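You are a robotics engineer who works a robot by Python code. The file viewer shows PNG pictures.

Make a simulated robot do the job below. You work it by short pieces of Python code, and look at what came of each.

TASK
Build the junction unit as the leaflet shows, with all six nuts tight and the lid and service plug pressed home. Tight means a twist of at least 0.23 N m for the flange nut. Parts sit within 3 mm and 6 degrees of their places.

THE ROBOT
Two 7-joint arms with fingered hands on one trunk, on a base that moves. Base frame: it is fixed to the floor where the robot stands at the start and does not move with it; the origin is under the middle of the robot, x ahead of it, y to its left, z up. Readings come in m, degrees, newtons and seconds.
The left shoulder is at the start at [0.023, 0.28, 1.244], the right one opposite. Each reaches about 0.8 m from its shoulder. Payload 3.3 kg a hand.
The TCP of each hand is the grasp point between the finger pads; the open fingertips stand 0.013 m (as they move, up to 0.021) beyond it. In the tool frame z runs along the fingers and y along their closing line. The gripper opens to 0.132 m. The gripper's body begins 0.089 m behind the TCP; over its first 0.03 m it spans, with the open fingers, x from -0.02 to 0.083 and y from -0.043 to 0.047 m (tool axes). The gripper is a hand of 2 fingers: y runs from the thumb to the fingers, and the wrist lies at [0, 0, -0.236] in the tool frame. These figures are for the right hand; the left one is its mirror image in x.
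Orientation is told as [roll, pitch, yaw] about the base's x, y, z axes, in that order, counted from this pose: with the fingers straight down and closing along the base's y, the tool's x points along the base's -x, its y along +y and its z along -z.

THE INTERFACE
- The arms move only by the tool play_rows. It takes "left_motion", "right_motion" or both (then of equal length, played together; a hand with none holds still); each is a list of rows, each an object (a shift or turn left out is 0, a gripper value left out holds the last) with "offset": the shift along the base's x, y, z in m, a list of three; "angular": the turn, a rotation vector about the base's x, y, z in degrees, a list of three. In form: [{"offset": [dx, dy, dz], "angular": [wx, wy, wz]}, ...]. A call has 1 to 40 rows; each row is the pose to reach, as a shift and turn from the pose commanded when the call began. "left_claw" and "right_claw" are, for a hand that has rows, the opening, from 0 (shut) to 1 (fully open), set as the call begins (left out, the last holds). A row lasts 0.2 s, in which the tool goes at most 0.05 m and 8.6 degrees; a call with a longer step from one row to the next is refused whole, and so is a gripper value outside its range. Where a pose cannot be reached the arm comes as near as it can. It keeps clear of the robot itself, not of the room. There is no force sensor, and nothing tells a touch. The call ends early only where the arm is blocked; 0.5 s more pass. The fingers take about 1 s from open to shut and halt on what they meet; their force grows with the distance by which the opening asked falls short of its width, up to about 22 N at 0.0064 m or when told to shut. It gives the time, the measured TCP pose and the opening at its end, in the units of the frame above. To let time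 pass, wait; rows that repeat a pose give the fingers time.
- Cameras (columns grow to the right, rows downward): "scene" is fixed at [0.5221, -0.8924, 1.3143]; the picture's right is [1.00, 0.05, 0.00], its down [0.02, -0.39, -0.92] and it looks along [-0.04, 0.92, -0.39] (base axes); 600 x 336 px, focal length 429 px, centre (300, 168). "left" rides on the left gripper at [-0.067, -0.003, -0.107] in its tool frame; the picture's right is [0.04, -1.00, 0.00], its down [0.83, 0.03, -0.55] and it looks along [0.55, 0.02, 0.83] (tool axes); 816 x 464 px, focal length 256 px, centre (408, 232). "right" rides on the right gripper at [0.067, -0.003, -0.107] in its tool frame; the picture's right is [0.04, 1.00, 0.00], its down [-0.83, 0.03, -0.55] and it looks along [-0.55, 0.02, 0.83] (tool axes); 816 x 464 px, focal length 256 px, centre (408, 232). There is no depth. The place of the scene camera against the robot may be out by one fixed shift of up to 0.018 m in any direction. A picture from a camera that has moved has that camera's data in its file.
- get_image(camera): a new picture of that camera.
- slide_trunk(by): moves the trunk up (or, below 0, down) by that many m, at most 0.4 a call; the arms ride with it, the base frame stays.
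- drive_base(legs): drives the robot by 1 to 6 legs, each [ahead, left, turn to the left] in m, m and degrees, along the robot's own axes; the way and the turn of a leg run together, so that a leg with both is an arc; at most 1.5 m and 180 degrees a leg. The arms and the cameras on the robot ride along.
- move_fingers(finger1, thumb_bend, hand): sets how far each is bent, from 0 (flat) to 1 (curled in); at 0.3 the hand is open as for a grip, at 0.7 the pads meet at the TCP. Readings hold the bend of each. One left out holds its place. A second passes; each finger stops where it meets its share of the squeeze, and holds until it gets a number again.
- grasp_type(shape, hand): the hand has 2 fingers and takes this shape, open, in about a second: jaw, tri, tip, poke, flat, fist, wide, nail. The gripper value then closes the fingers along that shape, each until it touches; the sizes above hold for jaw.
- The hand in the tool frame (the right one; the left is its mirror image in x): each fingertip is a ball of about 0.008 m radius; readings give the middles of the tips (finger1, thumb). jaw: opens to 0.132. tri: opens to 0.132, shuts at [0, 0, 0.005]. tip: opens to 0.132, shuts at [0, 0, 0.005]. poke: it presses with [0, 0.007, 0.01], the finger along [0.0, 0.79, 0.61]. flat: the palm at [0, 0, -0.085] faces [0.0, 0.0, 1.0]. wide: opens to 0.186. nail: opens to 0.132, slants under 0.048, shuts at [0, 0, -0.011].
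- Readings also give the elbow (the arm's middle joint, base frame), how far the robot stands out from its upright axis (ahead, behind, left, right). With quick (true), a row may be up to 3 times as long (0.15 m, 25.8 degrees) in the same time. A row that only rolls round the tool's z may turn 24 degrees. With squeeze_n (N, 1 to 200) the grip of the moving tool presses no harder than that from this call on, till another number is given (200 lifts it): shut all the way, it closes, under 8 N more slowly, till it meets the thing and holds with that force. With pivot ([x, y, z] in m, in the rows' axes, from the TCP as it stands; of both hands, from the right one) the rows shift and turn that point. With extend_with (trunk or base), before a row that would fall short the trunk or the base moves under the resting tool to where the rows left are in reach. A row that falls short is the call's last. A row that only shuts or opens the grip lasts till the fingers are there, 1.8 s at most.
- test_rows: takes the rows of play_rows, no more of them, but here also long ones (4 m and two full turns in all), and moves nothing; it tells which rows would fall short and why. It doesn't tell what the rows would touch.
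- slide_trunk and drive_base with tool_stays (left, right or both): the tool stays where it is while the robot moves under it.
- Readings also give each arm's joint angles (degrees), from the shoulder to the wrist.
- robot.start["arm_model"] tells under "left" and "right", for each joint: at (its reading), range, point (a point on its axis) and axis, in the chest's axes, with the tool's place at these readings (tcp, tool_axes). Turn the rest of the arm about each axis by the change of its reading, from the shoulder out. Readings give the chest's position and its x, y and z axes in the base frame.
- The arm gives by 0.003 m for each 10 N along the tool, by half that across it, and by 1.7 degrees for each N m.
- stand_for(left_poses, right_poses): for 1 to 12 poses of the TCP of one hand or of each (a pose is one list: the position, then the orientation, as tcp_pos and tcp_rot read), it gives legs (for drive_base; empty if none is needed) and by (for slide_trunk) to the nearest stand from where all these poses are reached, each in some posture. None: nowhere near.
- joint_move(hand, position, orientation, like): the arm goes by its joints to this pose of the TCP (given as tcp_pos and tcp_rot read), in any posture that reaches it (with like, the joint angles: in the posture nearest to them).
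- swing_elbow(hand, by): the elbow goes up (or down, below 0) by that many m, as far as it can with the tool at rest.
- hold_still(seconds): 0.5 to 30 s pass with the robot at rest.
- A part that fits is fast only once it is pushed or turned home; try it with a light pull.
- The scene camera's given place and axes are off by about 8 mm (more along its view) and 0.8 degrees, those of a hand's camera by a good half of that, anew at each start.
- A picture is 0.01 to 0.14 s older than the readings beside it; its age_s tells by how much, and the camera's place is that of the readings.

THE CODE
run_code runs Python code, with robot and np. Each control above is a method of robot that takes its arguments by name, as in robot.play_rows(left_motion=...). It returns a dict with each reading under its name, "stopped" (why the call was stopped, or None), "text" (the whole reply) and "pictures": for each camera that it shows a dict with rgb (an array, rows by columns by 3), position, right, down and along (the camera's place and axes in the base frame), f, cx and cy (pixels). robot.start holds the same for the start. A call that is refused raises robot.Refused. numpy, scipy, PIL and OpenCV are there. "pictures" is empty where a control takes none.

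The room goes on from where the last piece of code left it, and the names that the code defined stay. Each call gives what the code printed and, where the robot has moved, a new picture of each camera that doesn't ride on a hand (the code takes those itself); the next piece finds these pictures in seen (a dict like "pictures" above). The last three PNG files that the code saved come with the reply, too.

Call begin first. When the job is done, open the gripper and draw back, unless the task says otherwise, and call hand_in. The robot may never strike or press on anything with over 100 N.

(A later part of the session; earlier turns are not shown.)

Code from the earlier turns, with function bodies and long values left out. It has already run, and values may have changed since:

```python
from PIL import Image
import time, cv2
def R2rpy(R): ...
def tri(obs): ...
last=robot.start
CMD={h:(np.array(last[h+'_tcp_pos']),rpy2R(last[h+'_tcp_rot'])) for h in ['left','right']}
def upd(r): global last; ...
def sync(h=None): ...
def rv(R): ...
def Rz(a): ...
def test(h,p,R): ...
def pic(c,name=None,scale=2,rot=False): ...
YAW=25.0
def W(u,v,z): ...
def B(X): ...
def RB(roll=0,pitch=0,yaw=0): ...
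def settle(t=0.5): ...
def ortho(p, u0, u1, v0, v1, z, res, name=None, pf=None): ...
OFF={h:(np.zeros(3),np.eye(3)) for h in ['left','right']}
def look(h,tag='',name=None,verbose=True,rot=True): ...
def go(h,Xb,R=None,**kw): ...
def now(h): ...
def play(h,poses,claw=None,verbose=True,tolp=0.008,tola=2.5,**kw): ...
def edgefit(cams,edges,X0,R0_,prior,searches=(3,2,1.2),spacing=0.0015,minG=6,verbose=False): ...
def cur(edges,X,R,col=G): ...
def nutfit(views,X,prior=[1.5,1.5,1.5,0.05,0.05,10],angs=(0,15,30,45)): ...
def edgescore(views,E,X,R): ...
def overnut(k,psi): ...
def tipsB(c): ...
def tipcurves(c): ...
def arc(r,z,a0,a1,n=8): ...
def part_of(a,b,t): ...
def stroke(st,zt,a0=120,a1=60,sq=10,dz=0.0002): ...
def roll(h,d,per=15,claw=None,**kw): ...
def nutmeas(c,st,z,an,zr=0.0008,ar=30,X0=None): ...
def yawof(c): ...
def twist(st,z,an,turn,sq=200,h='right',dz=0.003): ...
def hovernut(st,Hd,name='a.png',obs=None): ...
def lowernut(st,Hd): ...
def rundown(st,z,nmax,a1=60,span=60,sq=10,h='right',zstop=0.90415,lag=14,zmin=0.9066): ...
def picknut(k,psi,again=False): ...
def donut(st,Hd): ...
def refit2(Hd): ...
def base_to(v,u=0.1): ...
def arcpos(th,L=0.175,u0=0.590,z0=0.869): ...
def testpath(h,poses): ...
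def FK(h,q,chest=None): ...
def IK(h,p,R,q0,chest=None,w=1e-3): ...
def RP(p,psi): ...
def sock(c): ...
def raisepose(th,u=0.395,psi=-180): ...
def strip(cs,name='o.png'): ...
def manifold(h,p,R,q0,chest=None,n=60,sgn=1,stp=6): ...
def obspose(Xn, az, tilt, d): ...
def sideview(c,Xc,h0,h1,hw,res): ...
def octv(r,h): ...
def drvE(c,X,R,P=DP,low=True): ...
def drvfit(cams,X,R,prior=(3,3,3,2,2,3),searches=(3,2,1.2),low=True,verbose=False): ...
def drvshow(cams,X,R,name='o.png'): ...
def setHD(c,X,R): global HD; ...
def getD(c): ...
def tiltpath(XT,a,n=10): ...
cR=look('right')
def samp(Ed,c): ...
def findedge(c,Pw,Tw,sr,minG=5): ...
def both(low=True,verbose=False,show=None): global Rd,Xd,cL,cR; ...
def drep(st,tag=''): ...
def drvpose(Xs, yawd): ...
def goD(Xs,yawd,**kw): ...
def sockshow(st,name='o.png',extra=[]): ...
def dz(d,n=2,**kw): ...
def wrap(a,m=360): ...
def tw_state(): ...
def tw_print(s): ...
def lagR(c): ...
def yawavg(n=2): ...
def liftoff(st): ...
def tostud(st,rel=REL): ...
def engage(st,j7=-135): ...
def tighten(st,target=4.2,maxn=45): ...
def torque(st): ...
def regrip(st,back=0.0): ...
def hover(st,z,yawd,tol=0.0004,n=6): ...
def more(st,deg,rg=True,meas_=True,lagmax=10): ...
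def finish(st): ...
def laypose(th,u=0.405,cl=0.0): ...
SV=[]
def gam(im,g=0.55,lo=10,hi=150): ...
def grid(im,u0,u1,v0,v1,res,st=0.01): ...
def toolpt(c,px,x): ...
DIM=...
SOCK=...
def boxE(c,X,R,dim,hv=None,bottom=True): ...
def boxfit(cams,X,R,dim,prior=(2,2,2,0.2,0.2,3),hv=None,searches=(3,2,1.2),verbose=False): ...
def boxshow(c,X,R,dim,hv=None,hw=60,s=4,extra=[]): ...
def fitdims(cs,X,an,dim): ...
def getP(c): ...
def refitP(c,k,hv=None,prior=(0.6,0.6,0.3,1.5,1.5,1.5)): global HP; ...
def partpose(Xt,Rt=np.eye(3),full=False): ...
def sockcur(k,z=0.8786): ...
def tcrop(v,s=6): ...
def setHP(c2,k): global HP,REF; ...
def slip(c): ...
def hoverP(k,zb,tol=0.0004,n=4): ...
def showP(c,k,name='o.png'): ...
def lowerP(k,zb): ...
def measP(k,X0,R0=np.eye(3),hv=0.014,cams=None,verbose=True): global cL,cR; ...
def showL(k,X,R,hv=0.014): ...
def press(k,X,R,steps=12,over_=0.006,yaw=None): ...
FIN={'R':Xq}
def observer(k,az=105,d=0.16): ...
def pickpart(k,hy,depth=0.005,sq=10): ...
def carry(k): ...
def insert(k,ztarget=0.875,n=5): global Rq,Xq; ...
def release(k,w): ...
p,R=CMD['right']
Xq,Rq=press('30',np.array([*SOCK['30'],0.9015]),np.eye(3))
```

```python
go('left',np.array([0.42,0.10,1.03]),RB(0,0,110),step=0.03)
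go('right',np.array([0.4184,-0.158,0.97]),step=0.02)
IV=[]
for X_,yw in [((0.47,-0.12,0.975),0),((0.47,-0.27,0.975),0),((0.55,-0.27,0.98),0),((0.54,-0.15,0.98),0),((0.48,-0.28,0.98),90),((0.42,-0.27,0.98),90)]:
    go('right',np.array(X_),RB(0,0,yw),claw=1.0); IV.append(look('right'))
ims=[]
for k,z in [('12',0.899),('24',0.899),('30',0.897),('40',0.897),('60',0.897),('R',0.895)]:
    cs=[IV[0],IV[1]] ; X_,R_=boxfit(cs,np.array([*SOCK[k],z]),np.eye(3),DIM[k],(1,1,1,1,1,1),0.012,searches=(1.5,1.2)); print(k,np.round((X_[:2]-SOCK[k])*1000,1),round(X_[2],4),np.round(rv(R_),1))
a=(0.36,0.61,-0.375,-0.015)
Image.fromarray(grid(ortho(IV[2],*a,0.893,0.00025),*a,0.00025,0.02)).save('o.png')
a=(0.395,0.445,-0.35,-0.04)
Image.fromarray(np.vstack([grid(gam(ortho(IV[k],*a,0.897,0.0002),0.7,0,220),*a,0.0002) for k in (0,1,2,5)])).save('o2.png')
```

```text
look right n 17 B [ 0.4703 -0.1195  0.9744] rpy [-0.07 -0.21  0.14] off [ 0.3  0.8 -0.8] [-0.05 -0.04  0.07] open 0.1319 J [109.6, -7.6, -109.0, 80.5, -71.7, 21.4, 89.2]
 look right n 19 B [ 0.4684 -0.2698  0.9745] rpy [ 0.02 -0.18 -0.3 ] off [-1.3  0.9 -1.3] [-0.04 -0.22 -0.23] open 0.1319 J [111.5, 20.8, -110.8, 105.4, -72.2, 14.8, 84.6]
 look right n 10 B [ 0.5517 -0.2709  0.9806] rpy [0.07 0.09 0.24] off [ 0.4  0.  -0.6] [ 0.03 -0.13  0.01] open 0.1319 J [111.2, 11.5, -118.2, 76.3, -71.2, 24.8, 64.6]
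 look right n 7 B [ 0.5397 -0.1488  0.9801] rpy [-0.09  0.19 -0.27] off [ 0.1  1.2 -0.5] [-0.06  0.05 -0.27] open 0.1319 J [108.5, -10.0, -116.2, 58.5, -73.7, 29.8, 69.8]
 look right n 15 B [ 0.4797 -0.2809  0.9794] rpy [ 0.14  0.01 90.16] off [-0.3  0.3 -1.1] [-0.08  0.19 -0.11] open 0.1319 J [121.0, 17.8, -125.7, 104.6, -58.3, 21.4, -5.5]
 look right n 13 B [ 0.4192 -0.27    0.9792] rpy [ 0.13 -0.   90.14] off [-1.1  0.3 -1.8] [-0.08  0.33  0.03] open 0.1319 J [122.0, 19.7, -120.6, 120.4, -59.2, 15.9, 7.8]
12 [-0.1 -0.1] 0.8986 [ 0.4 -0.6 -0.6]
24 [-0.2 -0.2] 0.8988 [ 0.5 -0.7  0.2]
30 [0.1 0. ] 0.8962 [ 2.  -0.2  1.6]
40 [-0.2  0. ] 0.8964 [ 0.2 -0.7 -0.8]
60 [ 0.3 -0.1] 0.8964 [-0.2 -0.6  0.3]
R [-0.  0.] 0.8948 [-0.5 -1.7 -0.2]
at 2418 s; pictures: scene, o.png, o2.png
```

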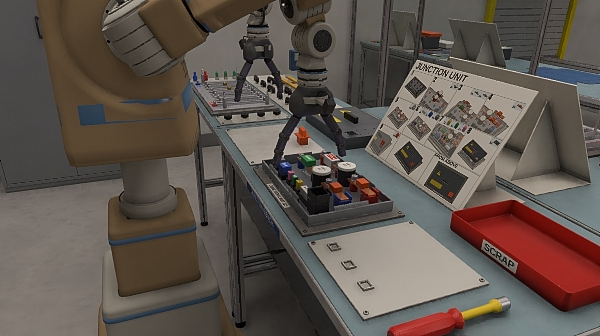

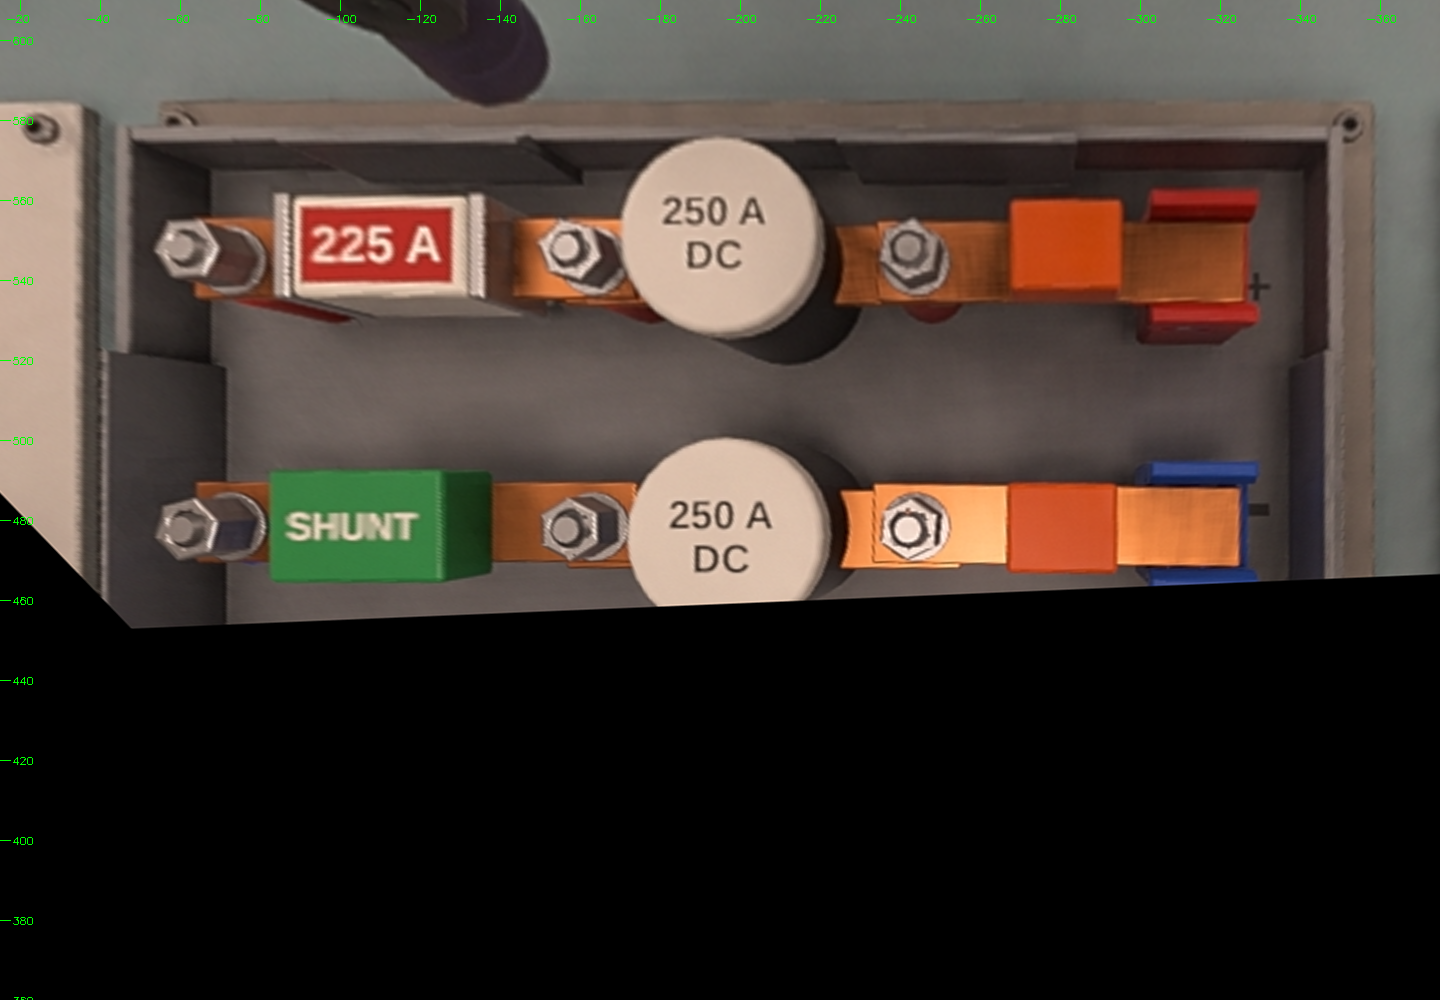

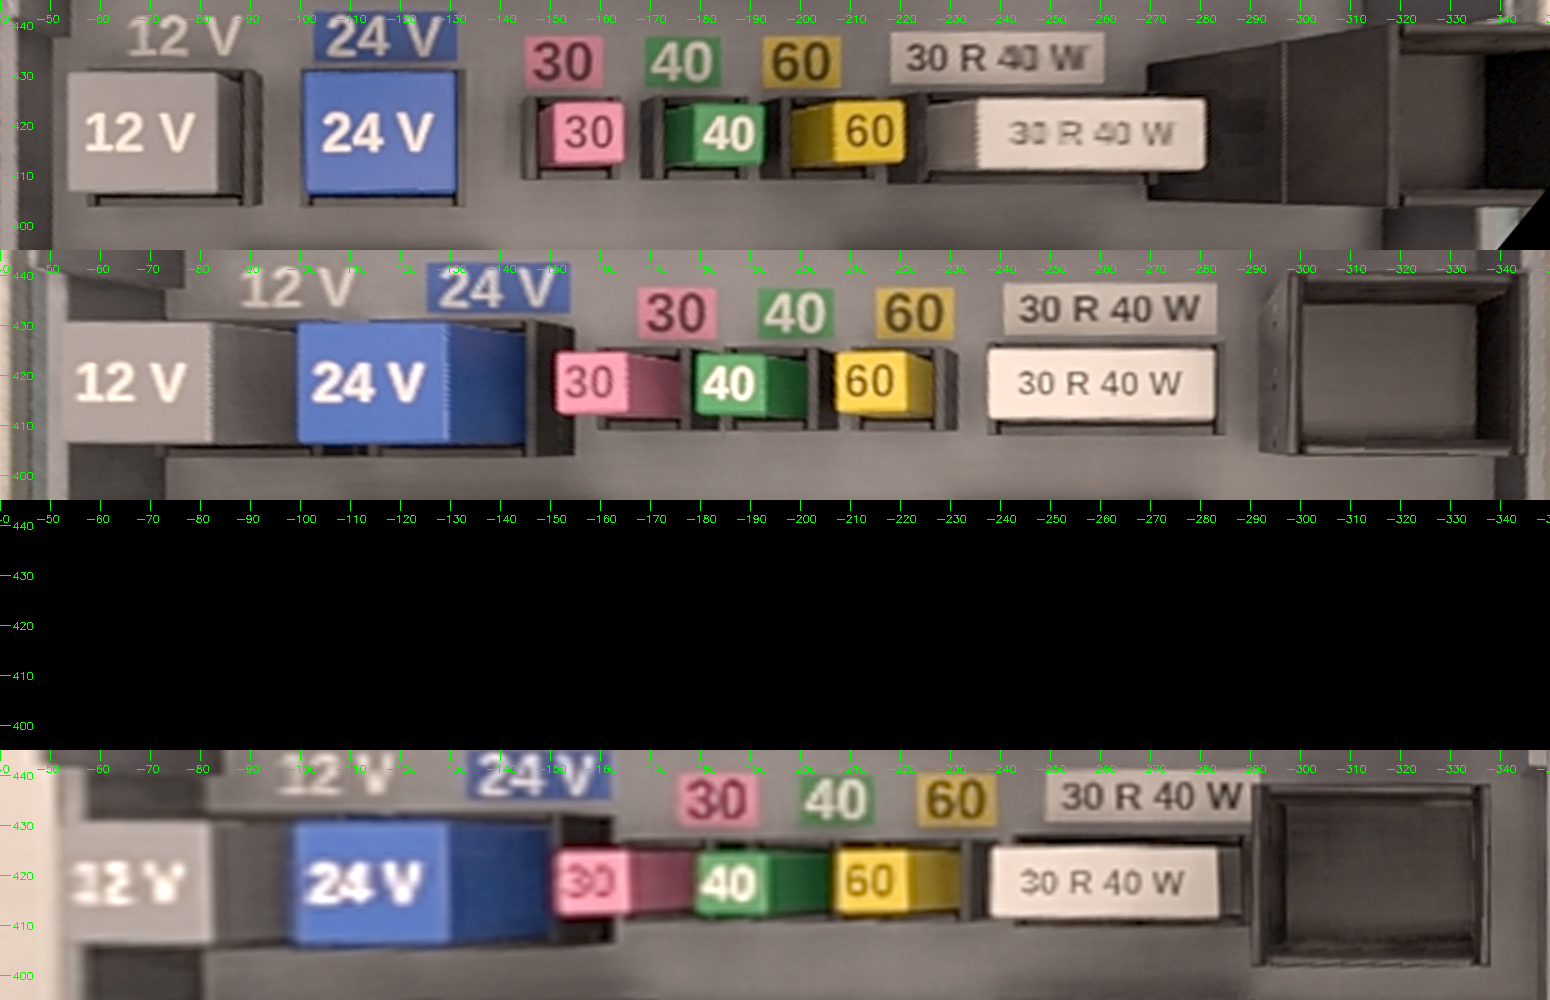

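```python
go('right',np.array([0.43,-0.42,1.02]),RB(0,0,90))
base_to(-0.02,0.10)
for X_,R_ in [((0.745,0.19,0.92),RB(0,0,90)),((0.745,0.19,0.92),RB(0,0,-90))]:
    r=robot.stand_for(left_poses=[list(map(float,W(*X_)))+list(map(float,R2rpy(R_)))]); print(r['text'])
LVW=[]
for X_,R_ in [((0.62,0.26,1.02),RB(0,0,180)),((0.63,0.12,1.02),RB(0,0,180))]:
    test('left',W(*X_),R_)
go('left',np.array([0.60,0.25,1.03]),RB(0,0,180)); LVW.append(look('left',name='l.png'))
go('left',np.array([0.60,0.12,1.02]),RB(0,0,180)); LVW.append(look('left',name='l2.png'))
```

```text
drive None base [ 0.0994 -0.0251] 26.2
legs: [[0.075, 0.0, 0.0], [0.0, 0.0, -30.0]]
by: 0.0
legs: [[0.075, 0.0, 0.0], [0.0, 0.0, -30.0]]
by: 0.0
every row is in reach
left fingertips at the last pose, as now bent (base frame): [[0.482, 0.431, 1.014], [0.42, 0.567, 1.015]]
left hand would fall short: row 1 (row 1: joint 3 at its end (1 is at the shoulder); short by 0.01 m and 3.0 degrees; another posture of the arm reaches the last pose; with extend_with the robot looks for a place from which the rows are in reach)
left fingertips at the last pose, as now bent (base frame): [[0.551, 0.309, 1.014], [0.488, 0.444, 1.015]]
 look left n 6 B [0.6024 0.251  1.0303] rpy [ -0.19  -0.04 179.74] off [ 2.4  0.5 -0.4] [ 0.13 -0.02 -0.26] open 0.1314 J [115.1, 11.9, -128.4, 55.8, -76.3, 37.6, 39.3]
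 look left n 7 B [0.5991 0.1213 1.0207] rpy [   0.14    0.08 -179.77] off [1.5 1.8 0.4] [-0.01 -0.1  -0.03] open 0.1314 J [112.3, -6.3, -127.6, 47.2, -74.4, 42.3, 51.7]
at 2429 s; pictures: scene, l.png, l2.png
```

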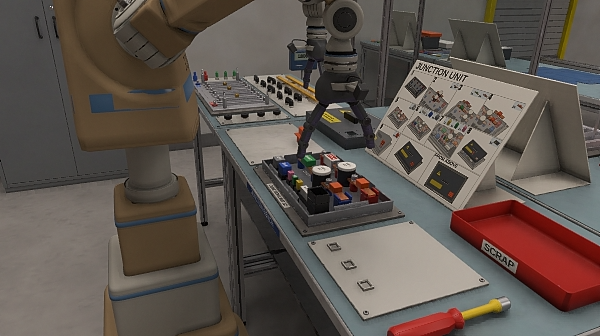

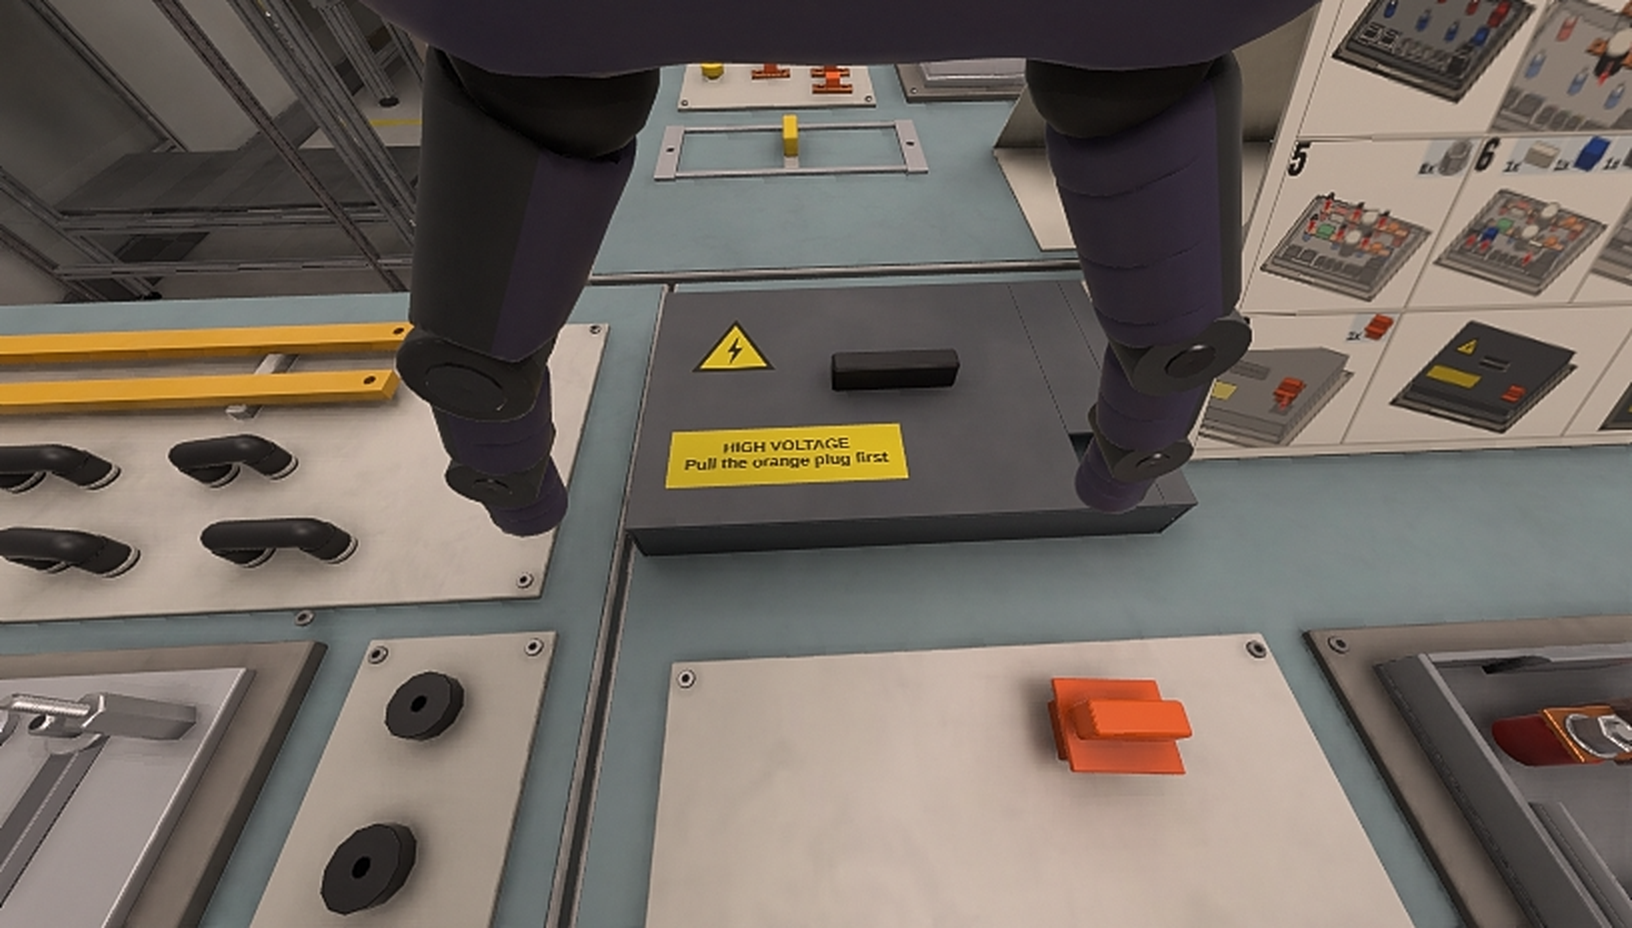

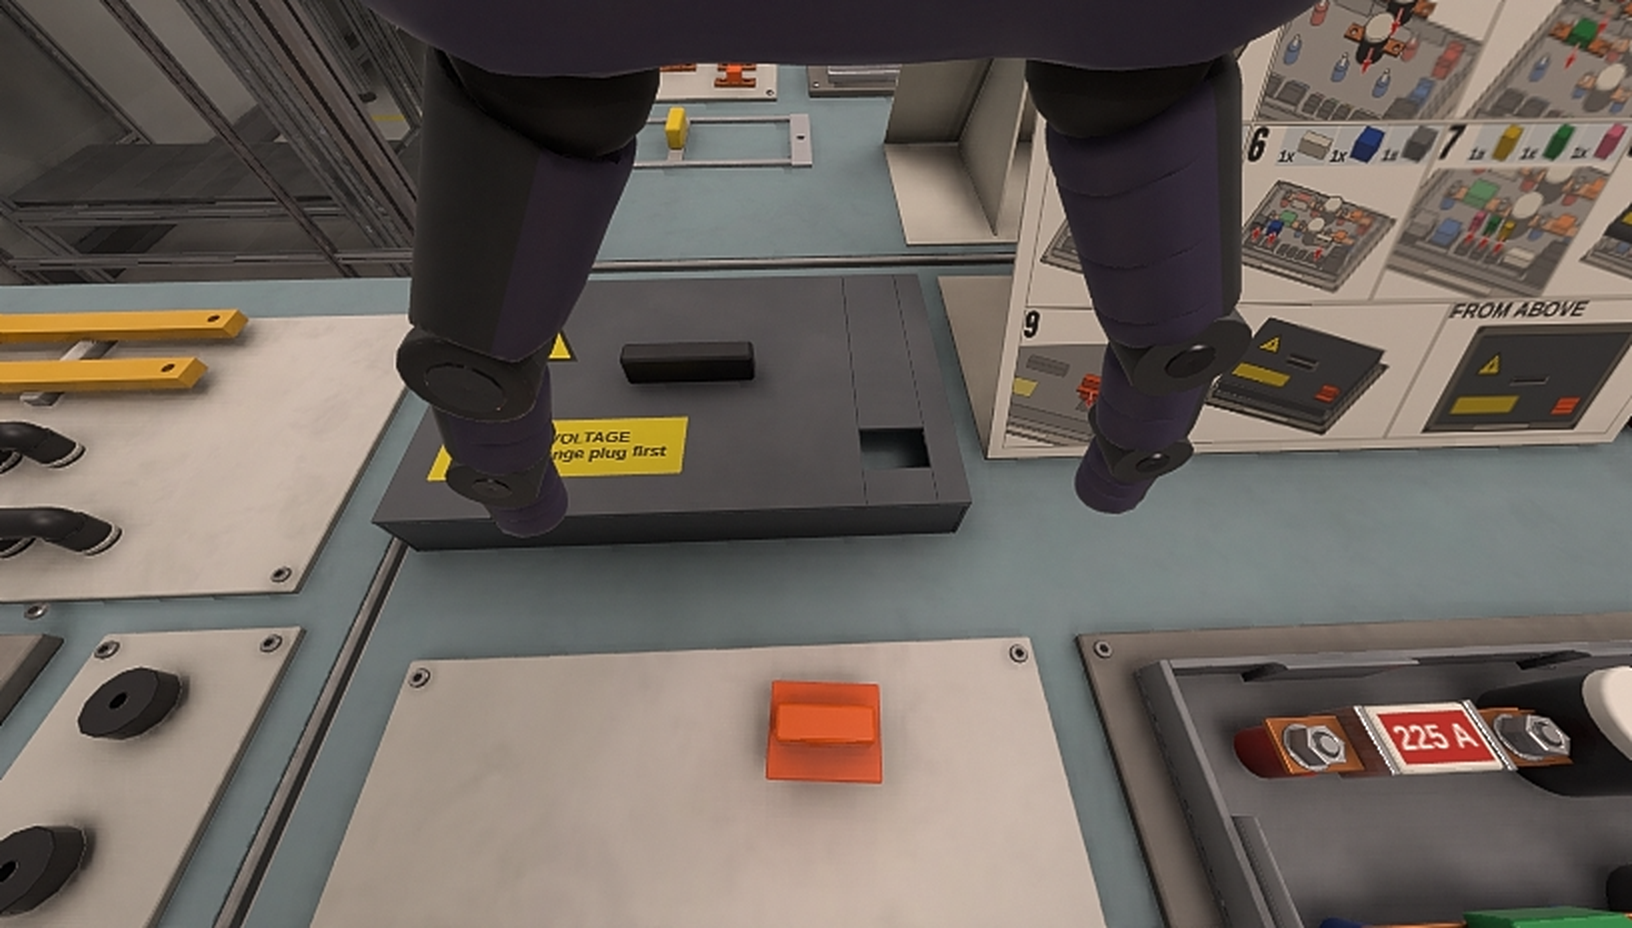

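```python
def px(c,x,y): return (c,816-x/2,464-y/2)
for nm,a,b in [('TFL',(625,531),(372,522)),('TFR',(1196,504),(971,502)),('BFL',(645,557),(415,550)),('BFR',(1162,532),(956,532)),('hRL',(832,353),(623,345)),('hRR',(957,349),(752,342)),('hFL',(833,369),(620,361)),('hFR',(959,365),(754,358)),('hBL',(835,391),(628,383)),('hBR',(955,386),(754,379)),('holeRL',(1068,434),(860,431)),('seam',(1009,283),(843,278))]:
    X_,e=tri([px(LVW[0],*a),px(LVW[1],*b)]); print(nm,B(X_),e)
a=(0.62,0.87,0.0,0.38)
Image.fromarray(np.vstack([grid(ortho(c_,*a,0.889,0.0004),*a,0.0004,0.02) for c_ in LVW])).save('o.png')
a1=(0.372,0.41,-0.365,-0.02); a2=(0.565,0.595,-0.365,-0.02)
Image.fromarray(np.vstack([grid(gam(ortho(c_,*a_,0.883,0.00022),0.8,0,200),*a_,0.00022) for c_,a_ in [(IV[2],a2),(IV[3],a2),(IV[1],a2),(SV[0],a1),(SV[2],a1),(IV[5],a1),(IV[4],a1)]])).save('o2.png')
```

```text
TFL [0.6656 0.3556 0.8891] [[-0.0, 0.6], [0.1, -0.6]]
TFR [0.667  0.0365 0.8874] [[0.0, 0.2], [0.0, -0.2]]
BFL [0.6645 0.3537 0.8563] [[-0.0, 0.5], [0.1, -0.5]]
BFR [0.6661 0.0371 0.8533] [[-0.0, -0.1], [0.0, 0.1]]
hRL [0.7731 0.236  0.9103] [[0.0, -0.2], [0.0, 0.2]]
hRR [0.7719 0.1567 0.9111] [[0.0, -0.1], [-0.0, 0.1]]
hFL [0.7607 0.2361 0.9088] [[0.0, -0.1], [0.0, 0.1]]
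hFR [0.7636 0.1558 0.9054] [[0.0, -0.0], [-0.0, 0.0]]
hBL [0.7557 0.2348 0.8944] [[-0.0, 0.1], [-0.0, -0.1]]
hBR [0.7574 0.1568 0.8931] [[-0.0, 0.2], [0.0, -0.2]]
holeRL [0.7189 0.0928 0.8872] [[0.0, -0.3], [-0.0, 0.3]]
seam [0.8626 0.0931 0.8897] [[0.1, -0.4], [-0.0, 0.4]]
at 2429 s; pictures: o.png, o2.png
```

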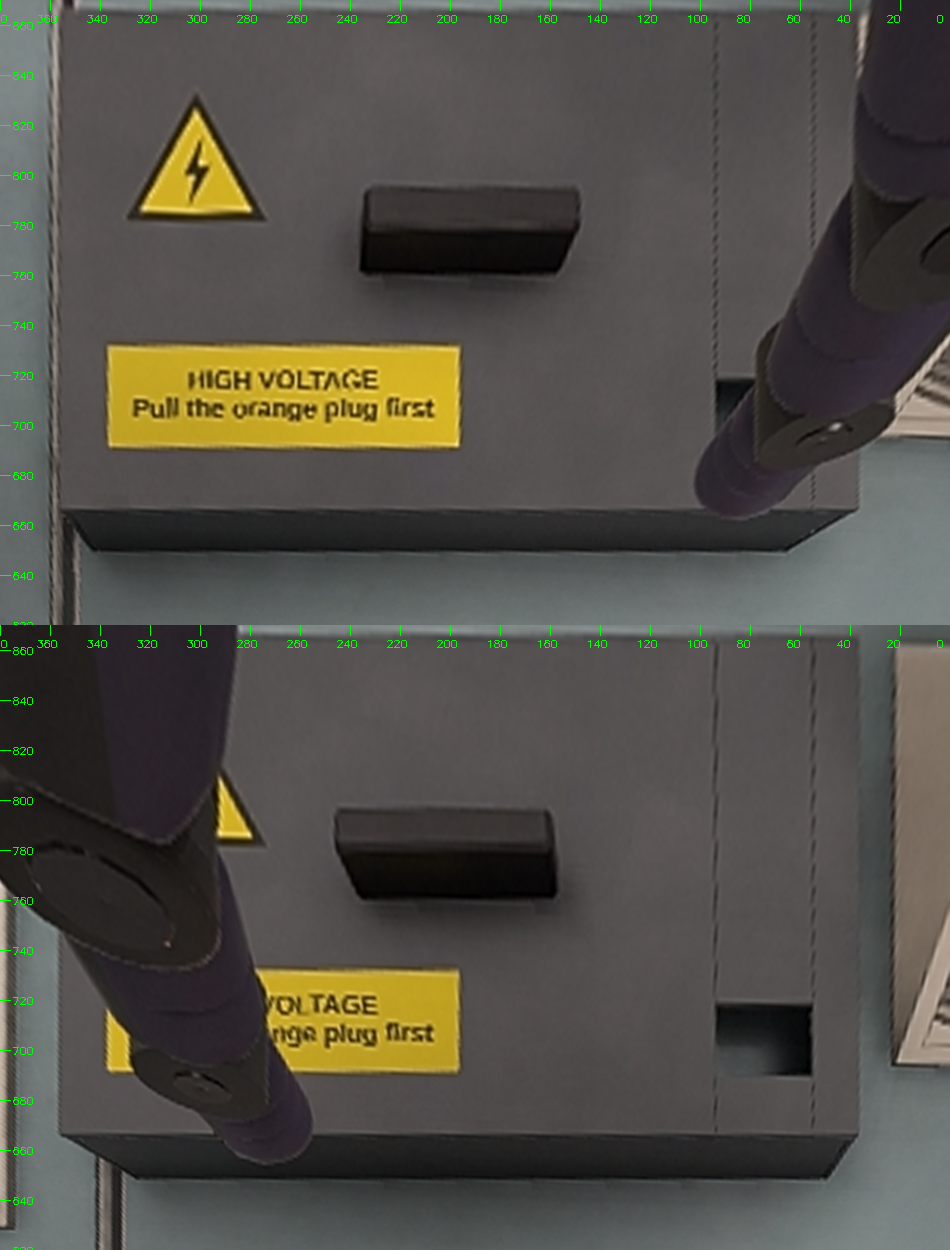

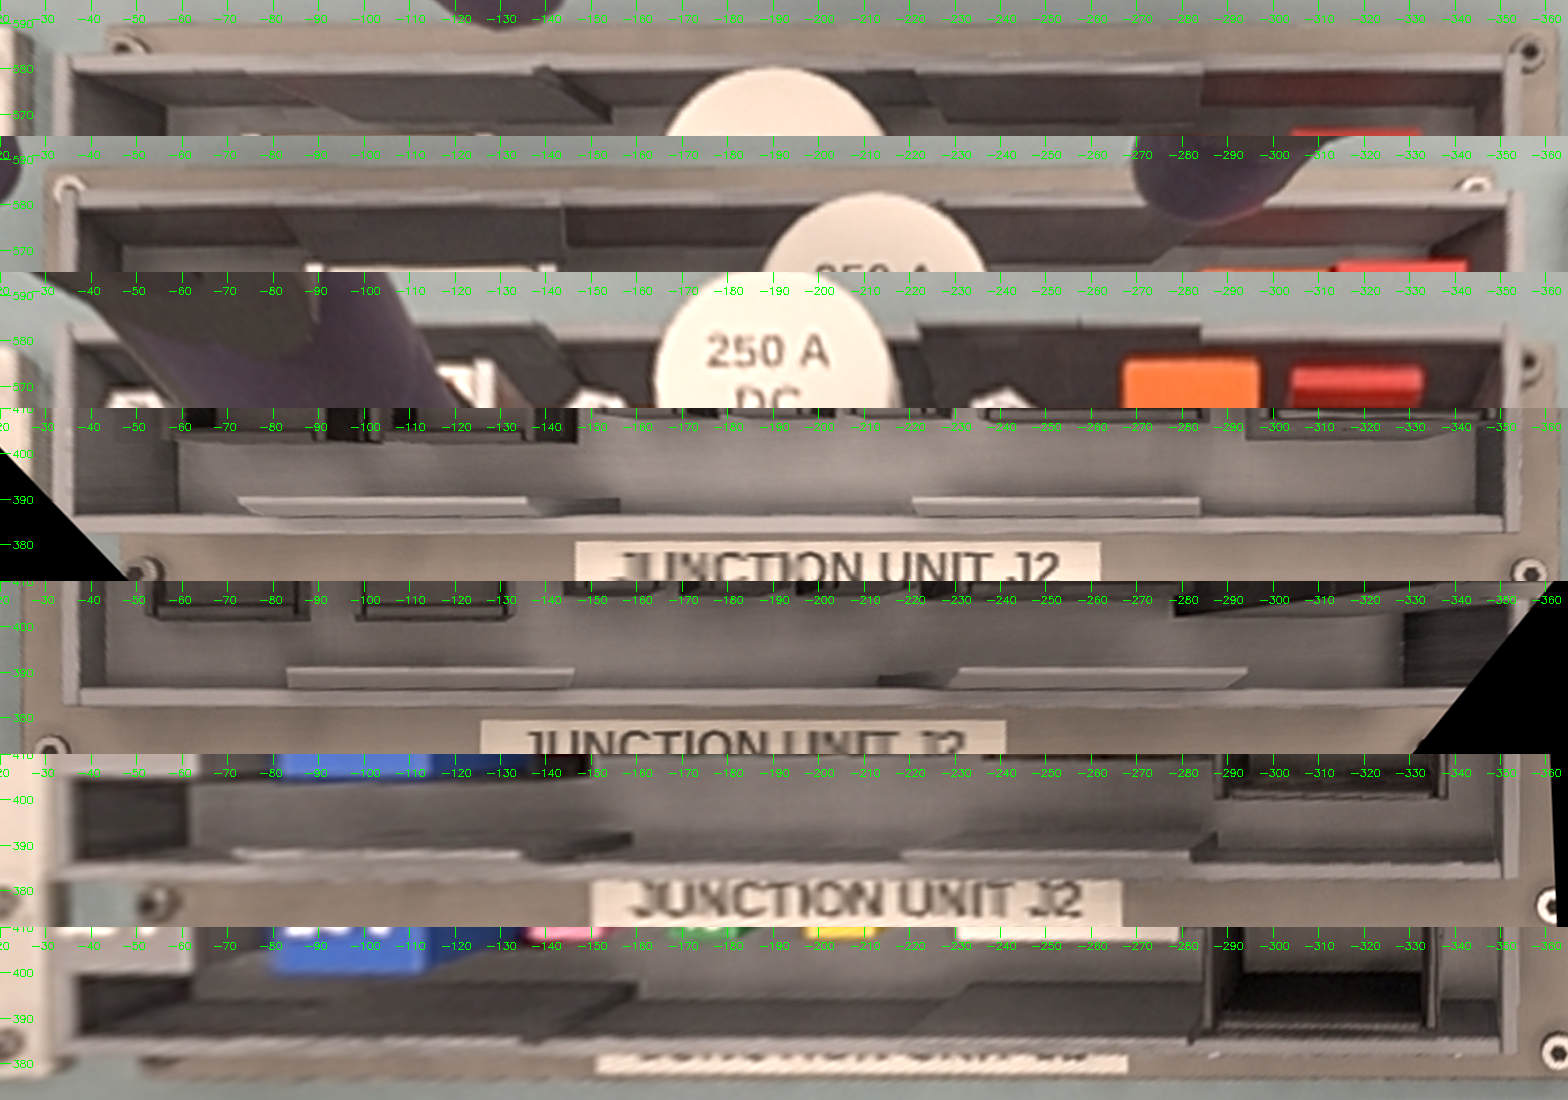

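```python
for nm,a,b in [('fRL',(1052,679),(773,681)),('fRR',(1157,680),(879,685)),('fFR',(1185,773),(882,782)),('fFL',(1072,771),(767,778)),('rRR',(1186,702),(874,706)),('rFR',(1193,735),(875,738))]:
    X_,e=tri([px(LVW[0],*a),px(LVW[1],*b)]); print(nm,B(X_),e)
def chest_at(u,v,hd,dzc=0):
    x,y,h0=last['robot x, y, heading']; cp_=np.array(last['chest position']); Rc=np.array(last['chest axes']).T; D=Rz(YAW+hd-h0)
    return W(u,v,0)+D@(cp_-[x,y,0])+[0,0,dzc],D@Rc
q0=np.array(last['left_joint angles'],float)
for u,v,hd in [(0.10,-0.03,-30),(0.10,-0.03,-38),(0.10,0.0,-38),(0.10,0.0,-45),(0.08,0.0,-45)]:
    for yw in (90,):
        out=[]
        for z in (0.905,1.0):
            q,e=IK('left',W(0.766,0.196,z),RB(0,0,yw),q0,chest_at(u,v,hd),w=0.01); out.append((np.round(q).astype(int).tolist(),round(e,1)))
        print(u,v,hd,yw,out)
print(last['stands out'],last['trunk travel left (down, up)'])
```

```text
fRL [0.5801 0.1442 0.8837] [[0.0, 0.2], [0.0, -0.2]]
fRR [0.5765 0.0967 0.8862] [[-0.1, -0.2], [0.0, 0.2]]
fFR [0.5396 0.0993 0.8846] [[-0.0, -0.1], [0.0, 0.1]]
fFL [0.5429 0.1465 0.8826] [[0.0, 0.1], [0.0, -0.1]]
rRR [0.5642 0.1024 0.9087] [[0.1, 0.3], [-0.0, -0.4]]
rFR [0.5529 0.1028 0.9054] [[0.3, 1.0], [-0.0, -1.0]]
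0.1 -0.03 -30 90 [([101, 37, -145, 45, -57, 39, -44], np.float64(0.0)), ([111, 34, -145, 39, -75, 44, -57], np.float64(0.0))]
0.1 -0.03 -38 90 [([111, 56, -145, 62, -60, 27, -43], np.float64(0.0)), ([125, 54, -145, 60, -76, 30, -51], np.float64(0.0))]
0.1 0.0 -38 90 [([110, 52, -145, 63, -58, 28, -38], np.float64(0.0)), ([123, 50, -145, 61, -74, 31, -46], np.float64(0.0))]
0.1 0.0 -45 90 [([118, 68, -145, 72, -65, 19, -41], np.float64(0.0)), ([134, 66, -145, 70, -82, 20, -47], np.float64(2.7))]
0.08 0.0 -45 90 [([114, 63, -145, 63, -63, 24, -44], np.float64(0.0)), ([129, 62, -145, 60, -81, 25, -53], np.float64(0.0))]
[0.55, 0.291, 0.336, 0.551] [-0.523, 0.238]
at 2429 s; pictures: none, as the robot has not moved
```

```python
go('left',np.array([0.58,0.19,1.02]),RB(0,0,90))
def drive_stay(legs,h):
    r=upd(robot.drive_base(legs=legs,tool_stays=h)); settle(); sync()
    for h_ in OFF: OFF[h_]=(np.zeros(3),np.eye(3))
    print('drive',r['stopped'],'base',B([*last['robot x, y, heading'][:2],0])[:2],last['robot x, y, heading'][2]-YAW,last[h+'_joint angles'])
drive_stay([[0,0.02,0],[0,0,-38]],'left')
c=look('left',name='l.png')
testpath('left',[(W(u,0.196,z),RB(0,0,90)) for u,z in [(0.64,1.0),(0.70,0.99),(0.766,0.98),(0.766,0.94),(0.766,0.902)]]); pic('scene','s.png',2);
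```

```text
drive None base [ 0.0996 -0.0032] -33.9 [140.4, 66.8, -131.1, 123.0, -84.9, 17.6, -6.8]
 look left n 3 B [0.581  0.1822 1.018 ] rpy [ 0.01  0.22 88.96] off [1.  1.3 0.5] [-0.01  0.11 -0.04] open 0.1314 J [140.4, 66.8, -131.1, 123.0, -84.9, 17.6, -6.8]
every row is in reach
left fingertips at the last pose, as now bent (base frame): [[0.545, 0.47, 0.898], [0.68, 0.533, 0.899]]
at 2440 s; pictures: scene, l.png, s.png
```

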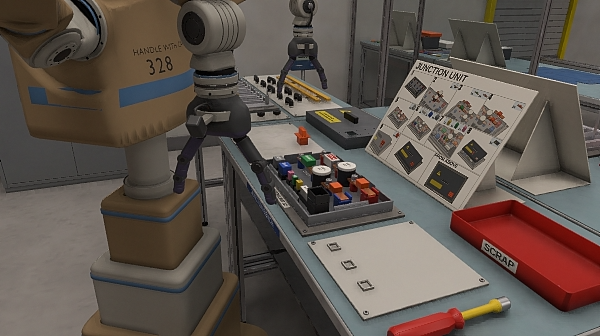

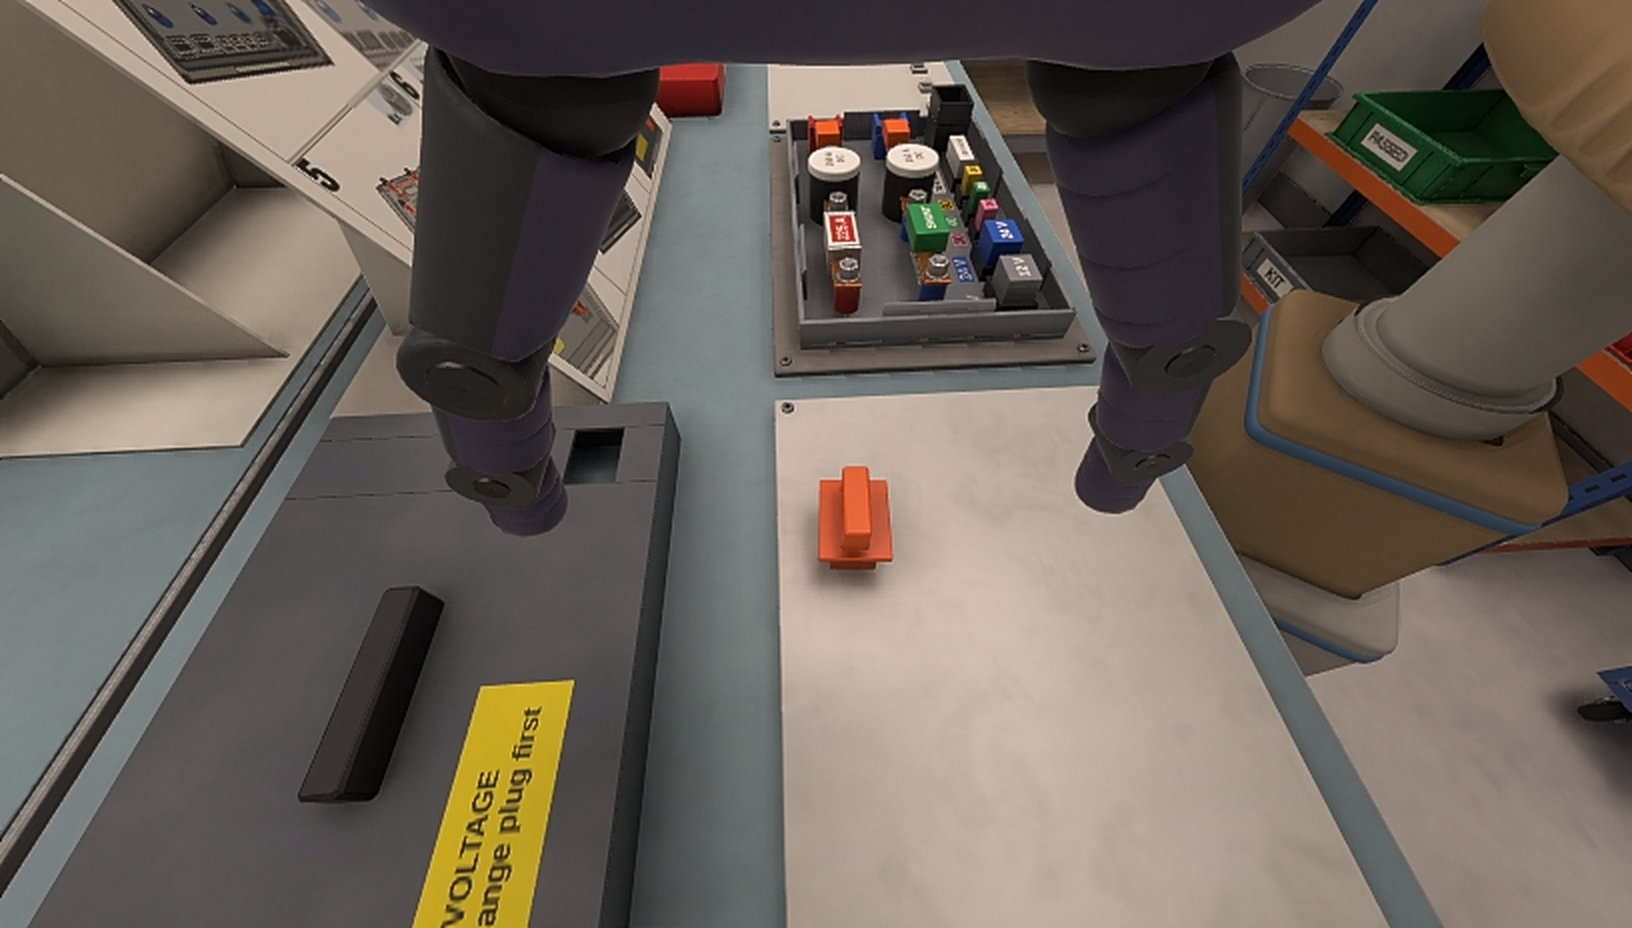

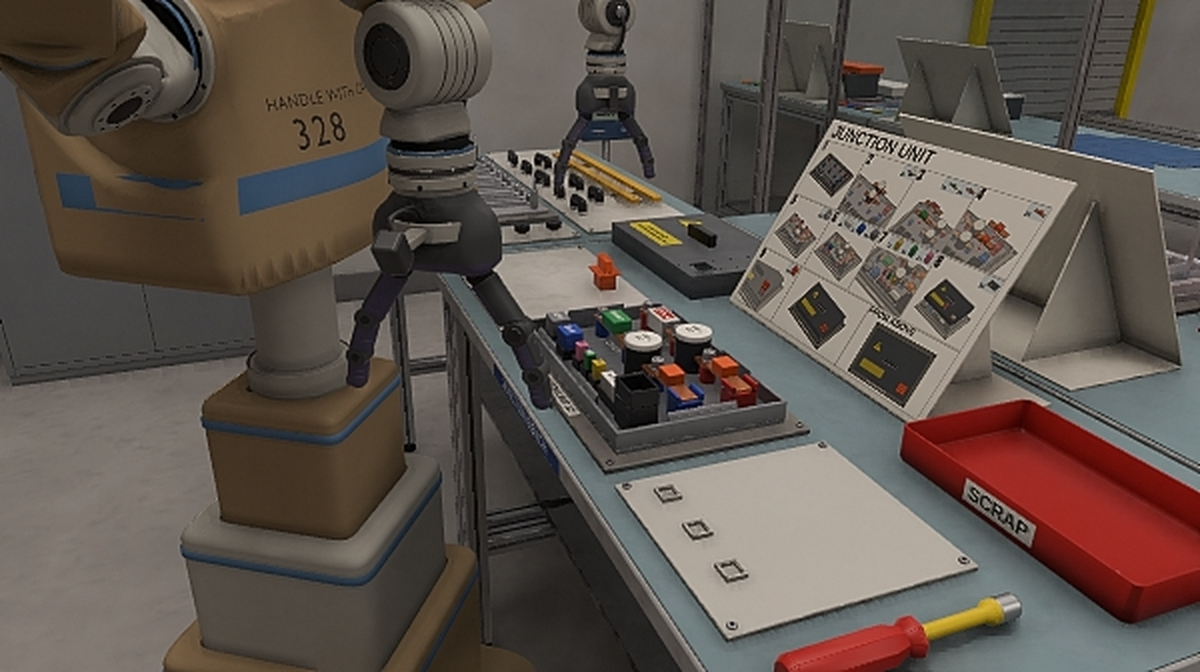

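```python
LVW.append(c)
go('left',np.array([0.68,0.196,1.0]),RB(0,0,90)); LVW.append(look('left'))
go('left',np.array([0.766,0.196,0.97]),RB(0,0,90),step=0.025); LVW.append(look('left',name='l.png'))
def rectE(u0,u1,v0,v1,z=0): return np.array([(u0,v0,z),(u1,v0,z),(u1,v1,z),(u0,v1,z),(u0,v0,z)])
LIDE=[rectE(-0.1,0.1,-0.16,0.16),rectE(-0.075,-0.034,0.0,0.1405),rectE(-0.0765,-0.0475,-0.1415,-0.1025)]
HE_=[rectE(-0.007,0.007,-0.04,0.04,0.022)]
XL0=np.array([0.766,0.196,0.889])
XL1,RL1=edgefit(LVW,LIDE,XL0,np.eye(3),(2,2,1,0.2,0.2,1),spacing=0.003,minG=5,verbose=True); print(XL1,rv(RL1))
a=(0.655,0.875,0.025,0.365)
def orthoE(c,a,z,res,curves):
    im=ortho(c,*a,z,res).copy()
    for cv_,col in curves:
        P=np.array(cv_); o=B(c['position']); P=o+(P-o)*((z-o[2])/(P[:,2:3]-o[2]))
        cv2.polylines(im,[np.round(np.c_[(a[3]-P[:,1])/res-.5,(a[1]-P[:,0])/res-.5]*16).astype(np.int32)],False,col,1,cv2.LINE_AA,4)
    return im
Image.fromarray(np.vstack([grid(orthoE(c_,a,XL1[2],0.0003,cur(LIDE+HE_,XL1,RL1)),*a,0.0003,0.02) for c_ in LVW[-2:]])).save('o.png')
```

```text
look left n 2 B [0.6796 0.1921 0.9997] rpy [-0.07 -0.12 89.99] off [ 0.6 -2.6  0.2] [ 0.1   0.04 -0.04] open 0.1314 J [131.0, 57.9, -137.0, 91.8, -77.8, 19.5, -28.5]
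 look left n 0 B [0.7666 0.1976 0.9707] rpy [-0.04 -0.07 89.89] off [ 1.3 -1.1  0.9] [ 0.18 -0.   -0.15] open 0.1314 J [114.5, 43.1, -142.8, 54.2, -69.4, 34.4, -46.6]
 edgefit dx [-0.18  0.53  0.23  0.06  0.15  0.02] n 1815 / 2520 med 0.25
[0.7658 0.1965 0.8892] [0.0638 0.1487 0.0161]
at 2444 s; pictures: scene, l.png, o.png
```

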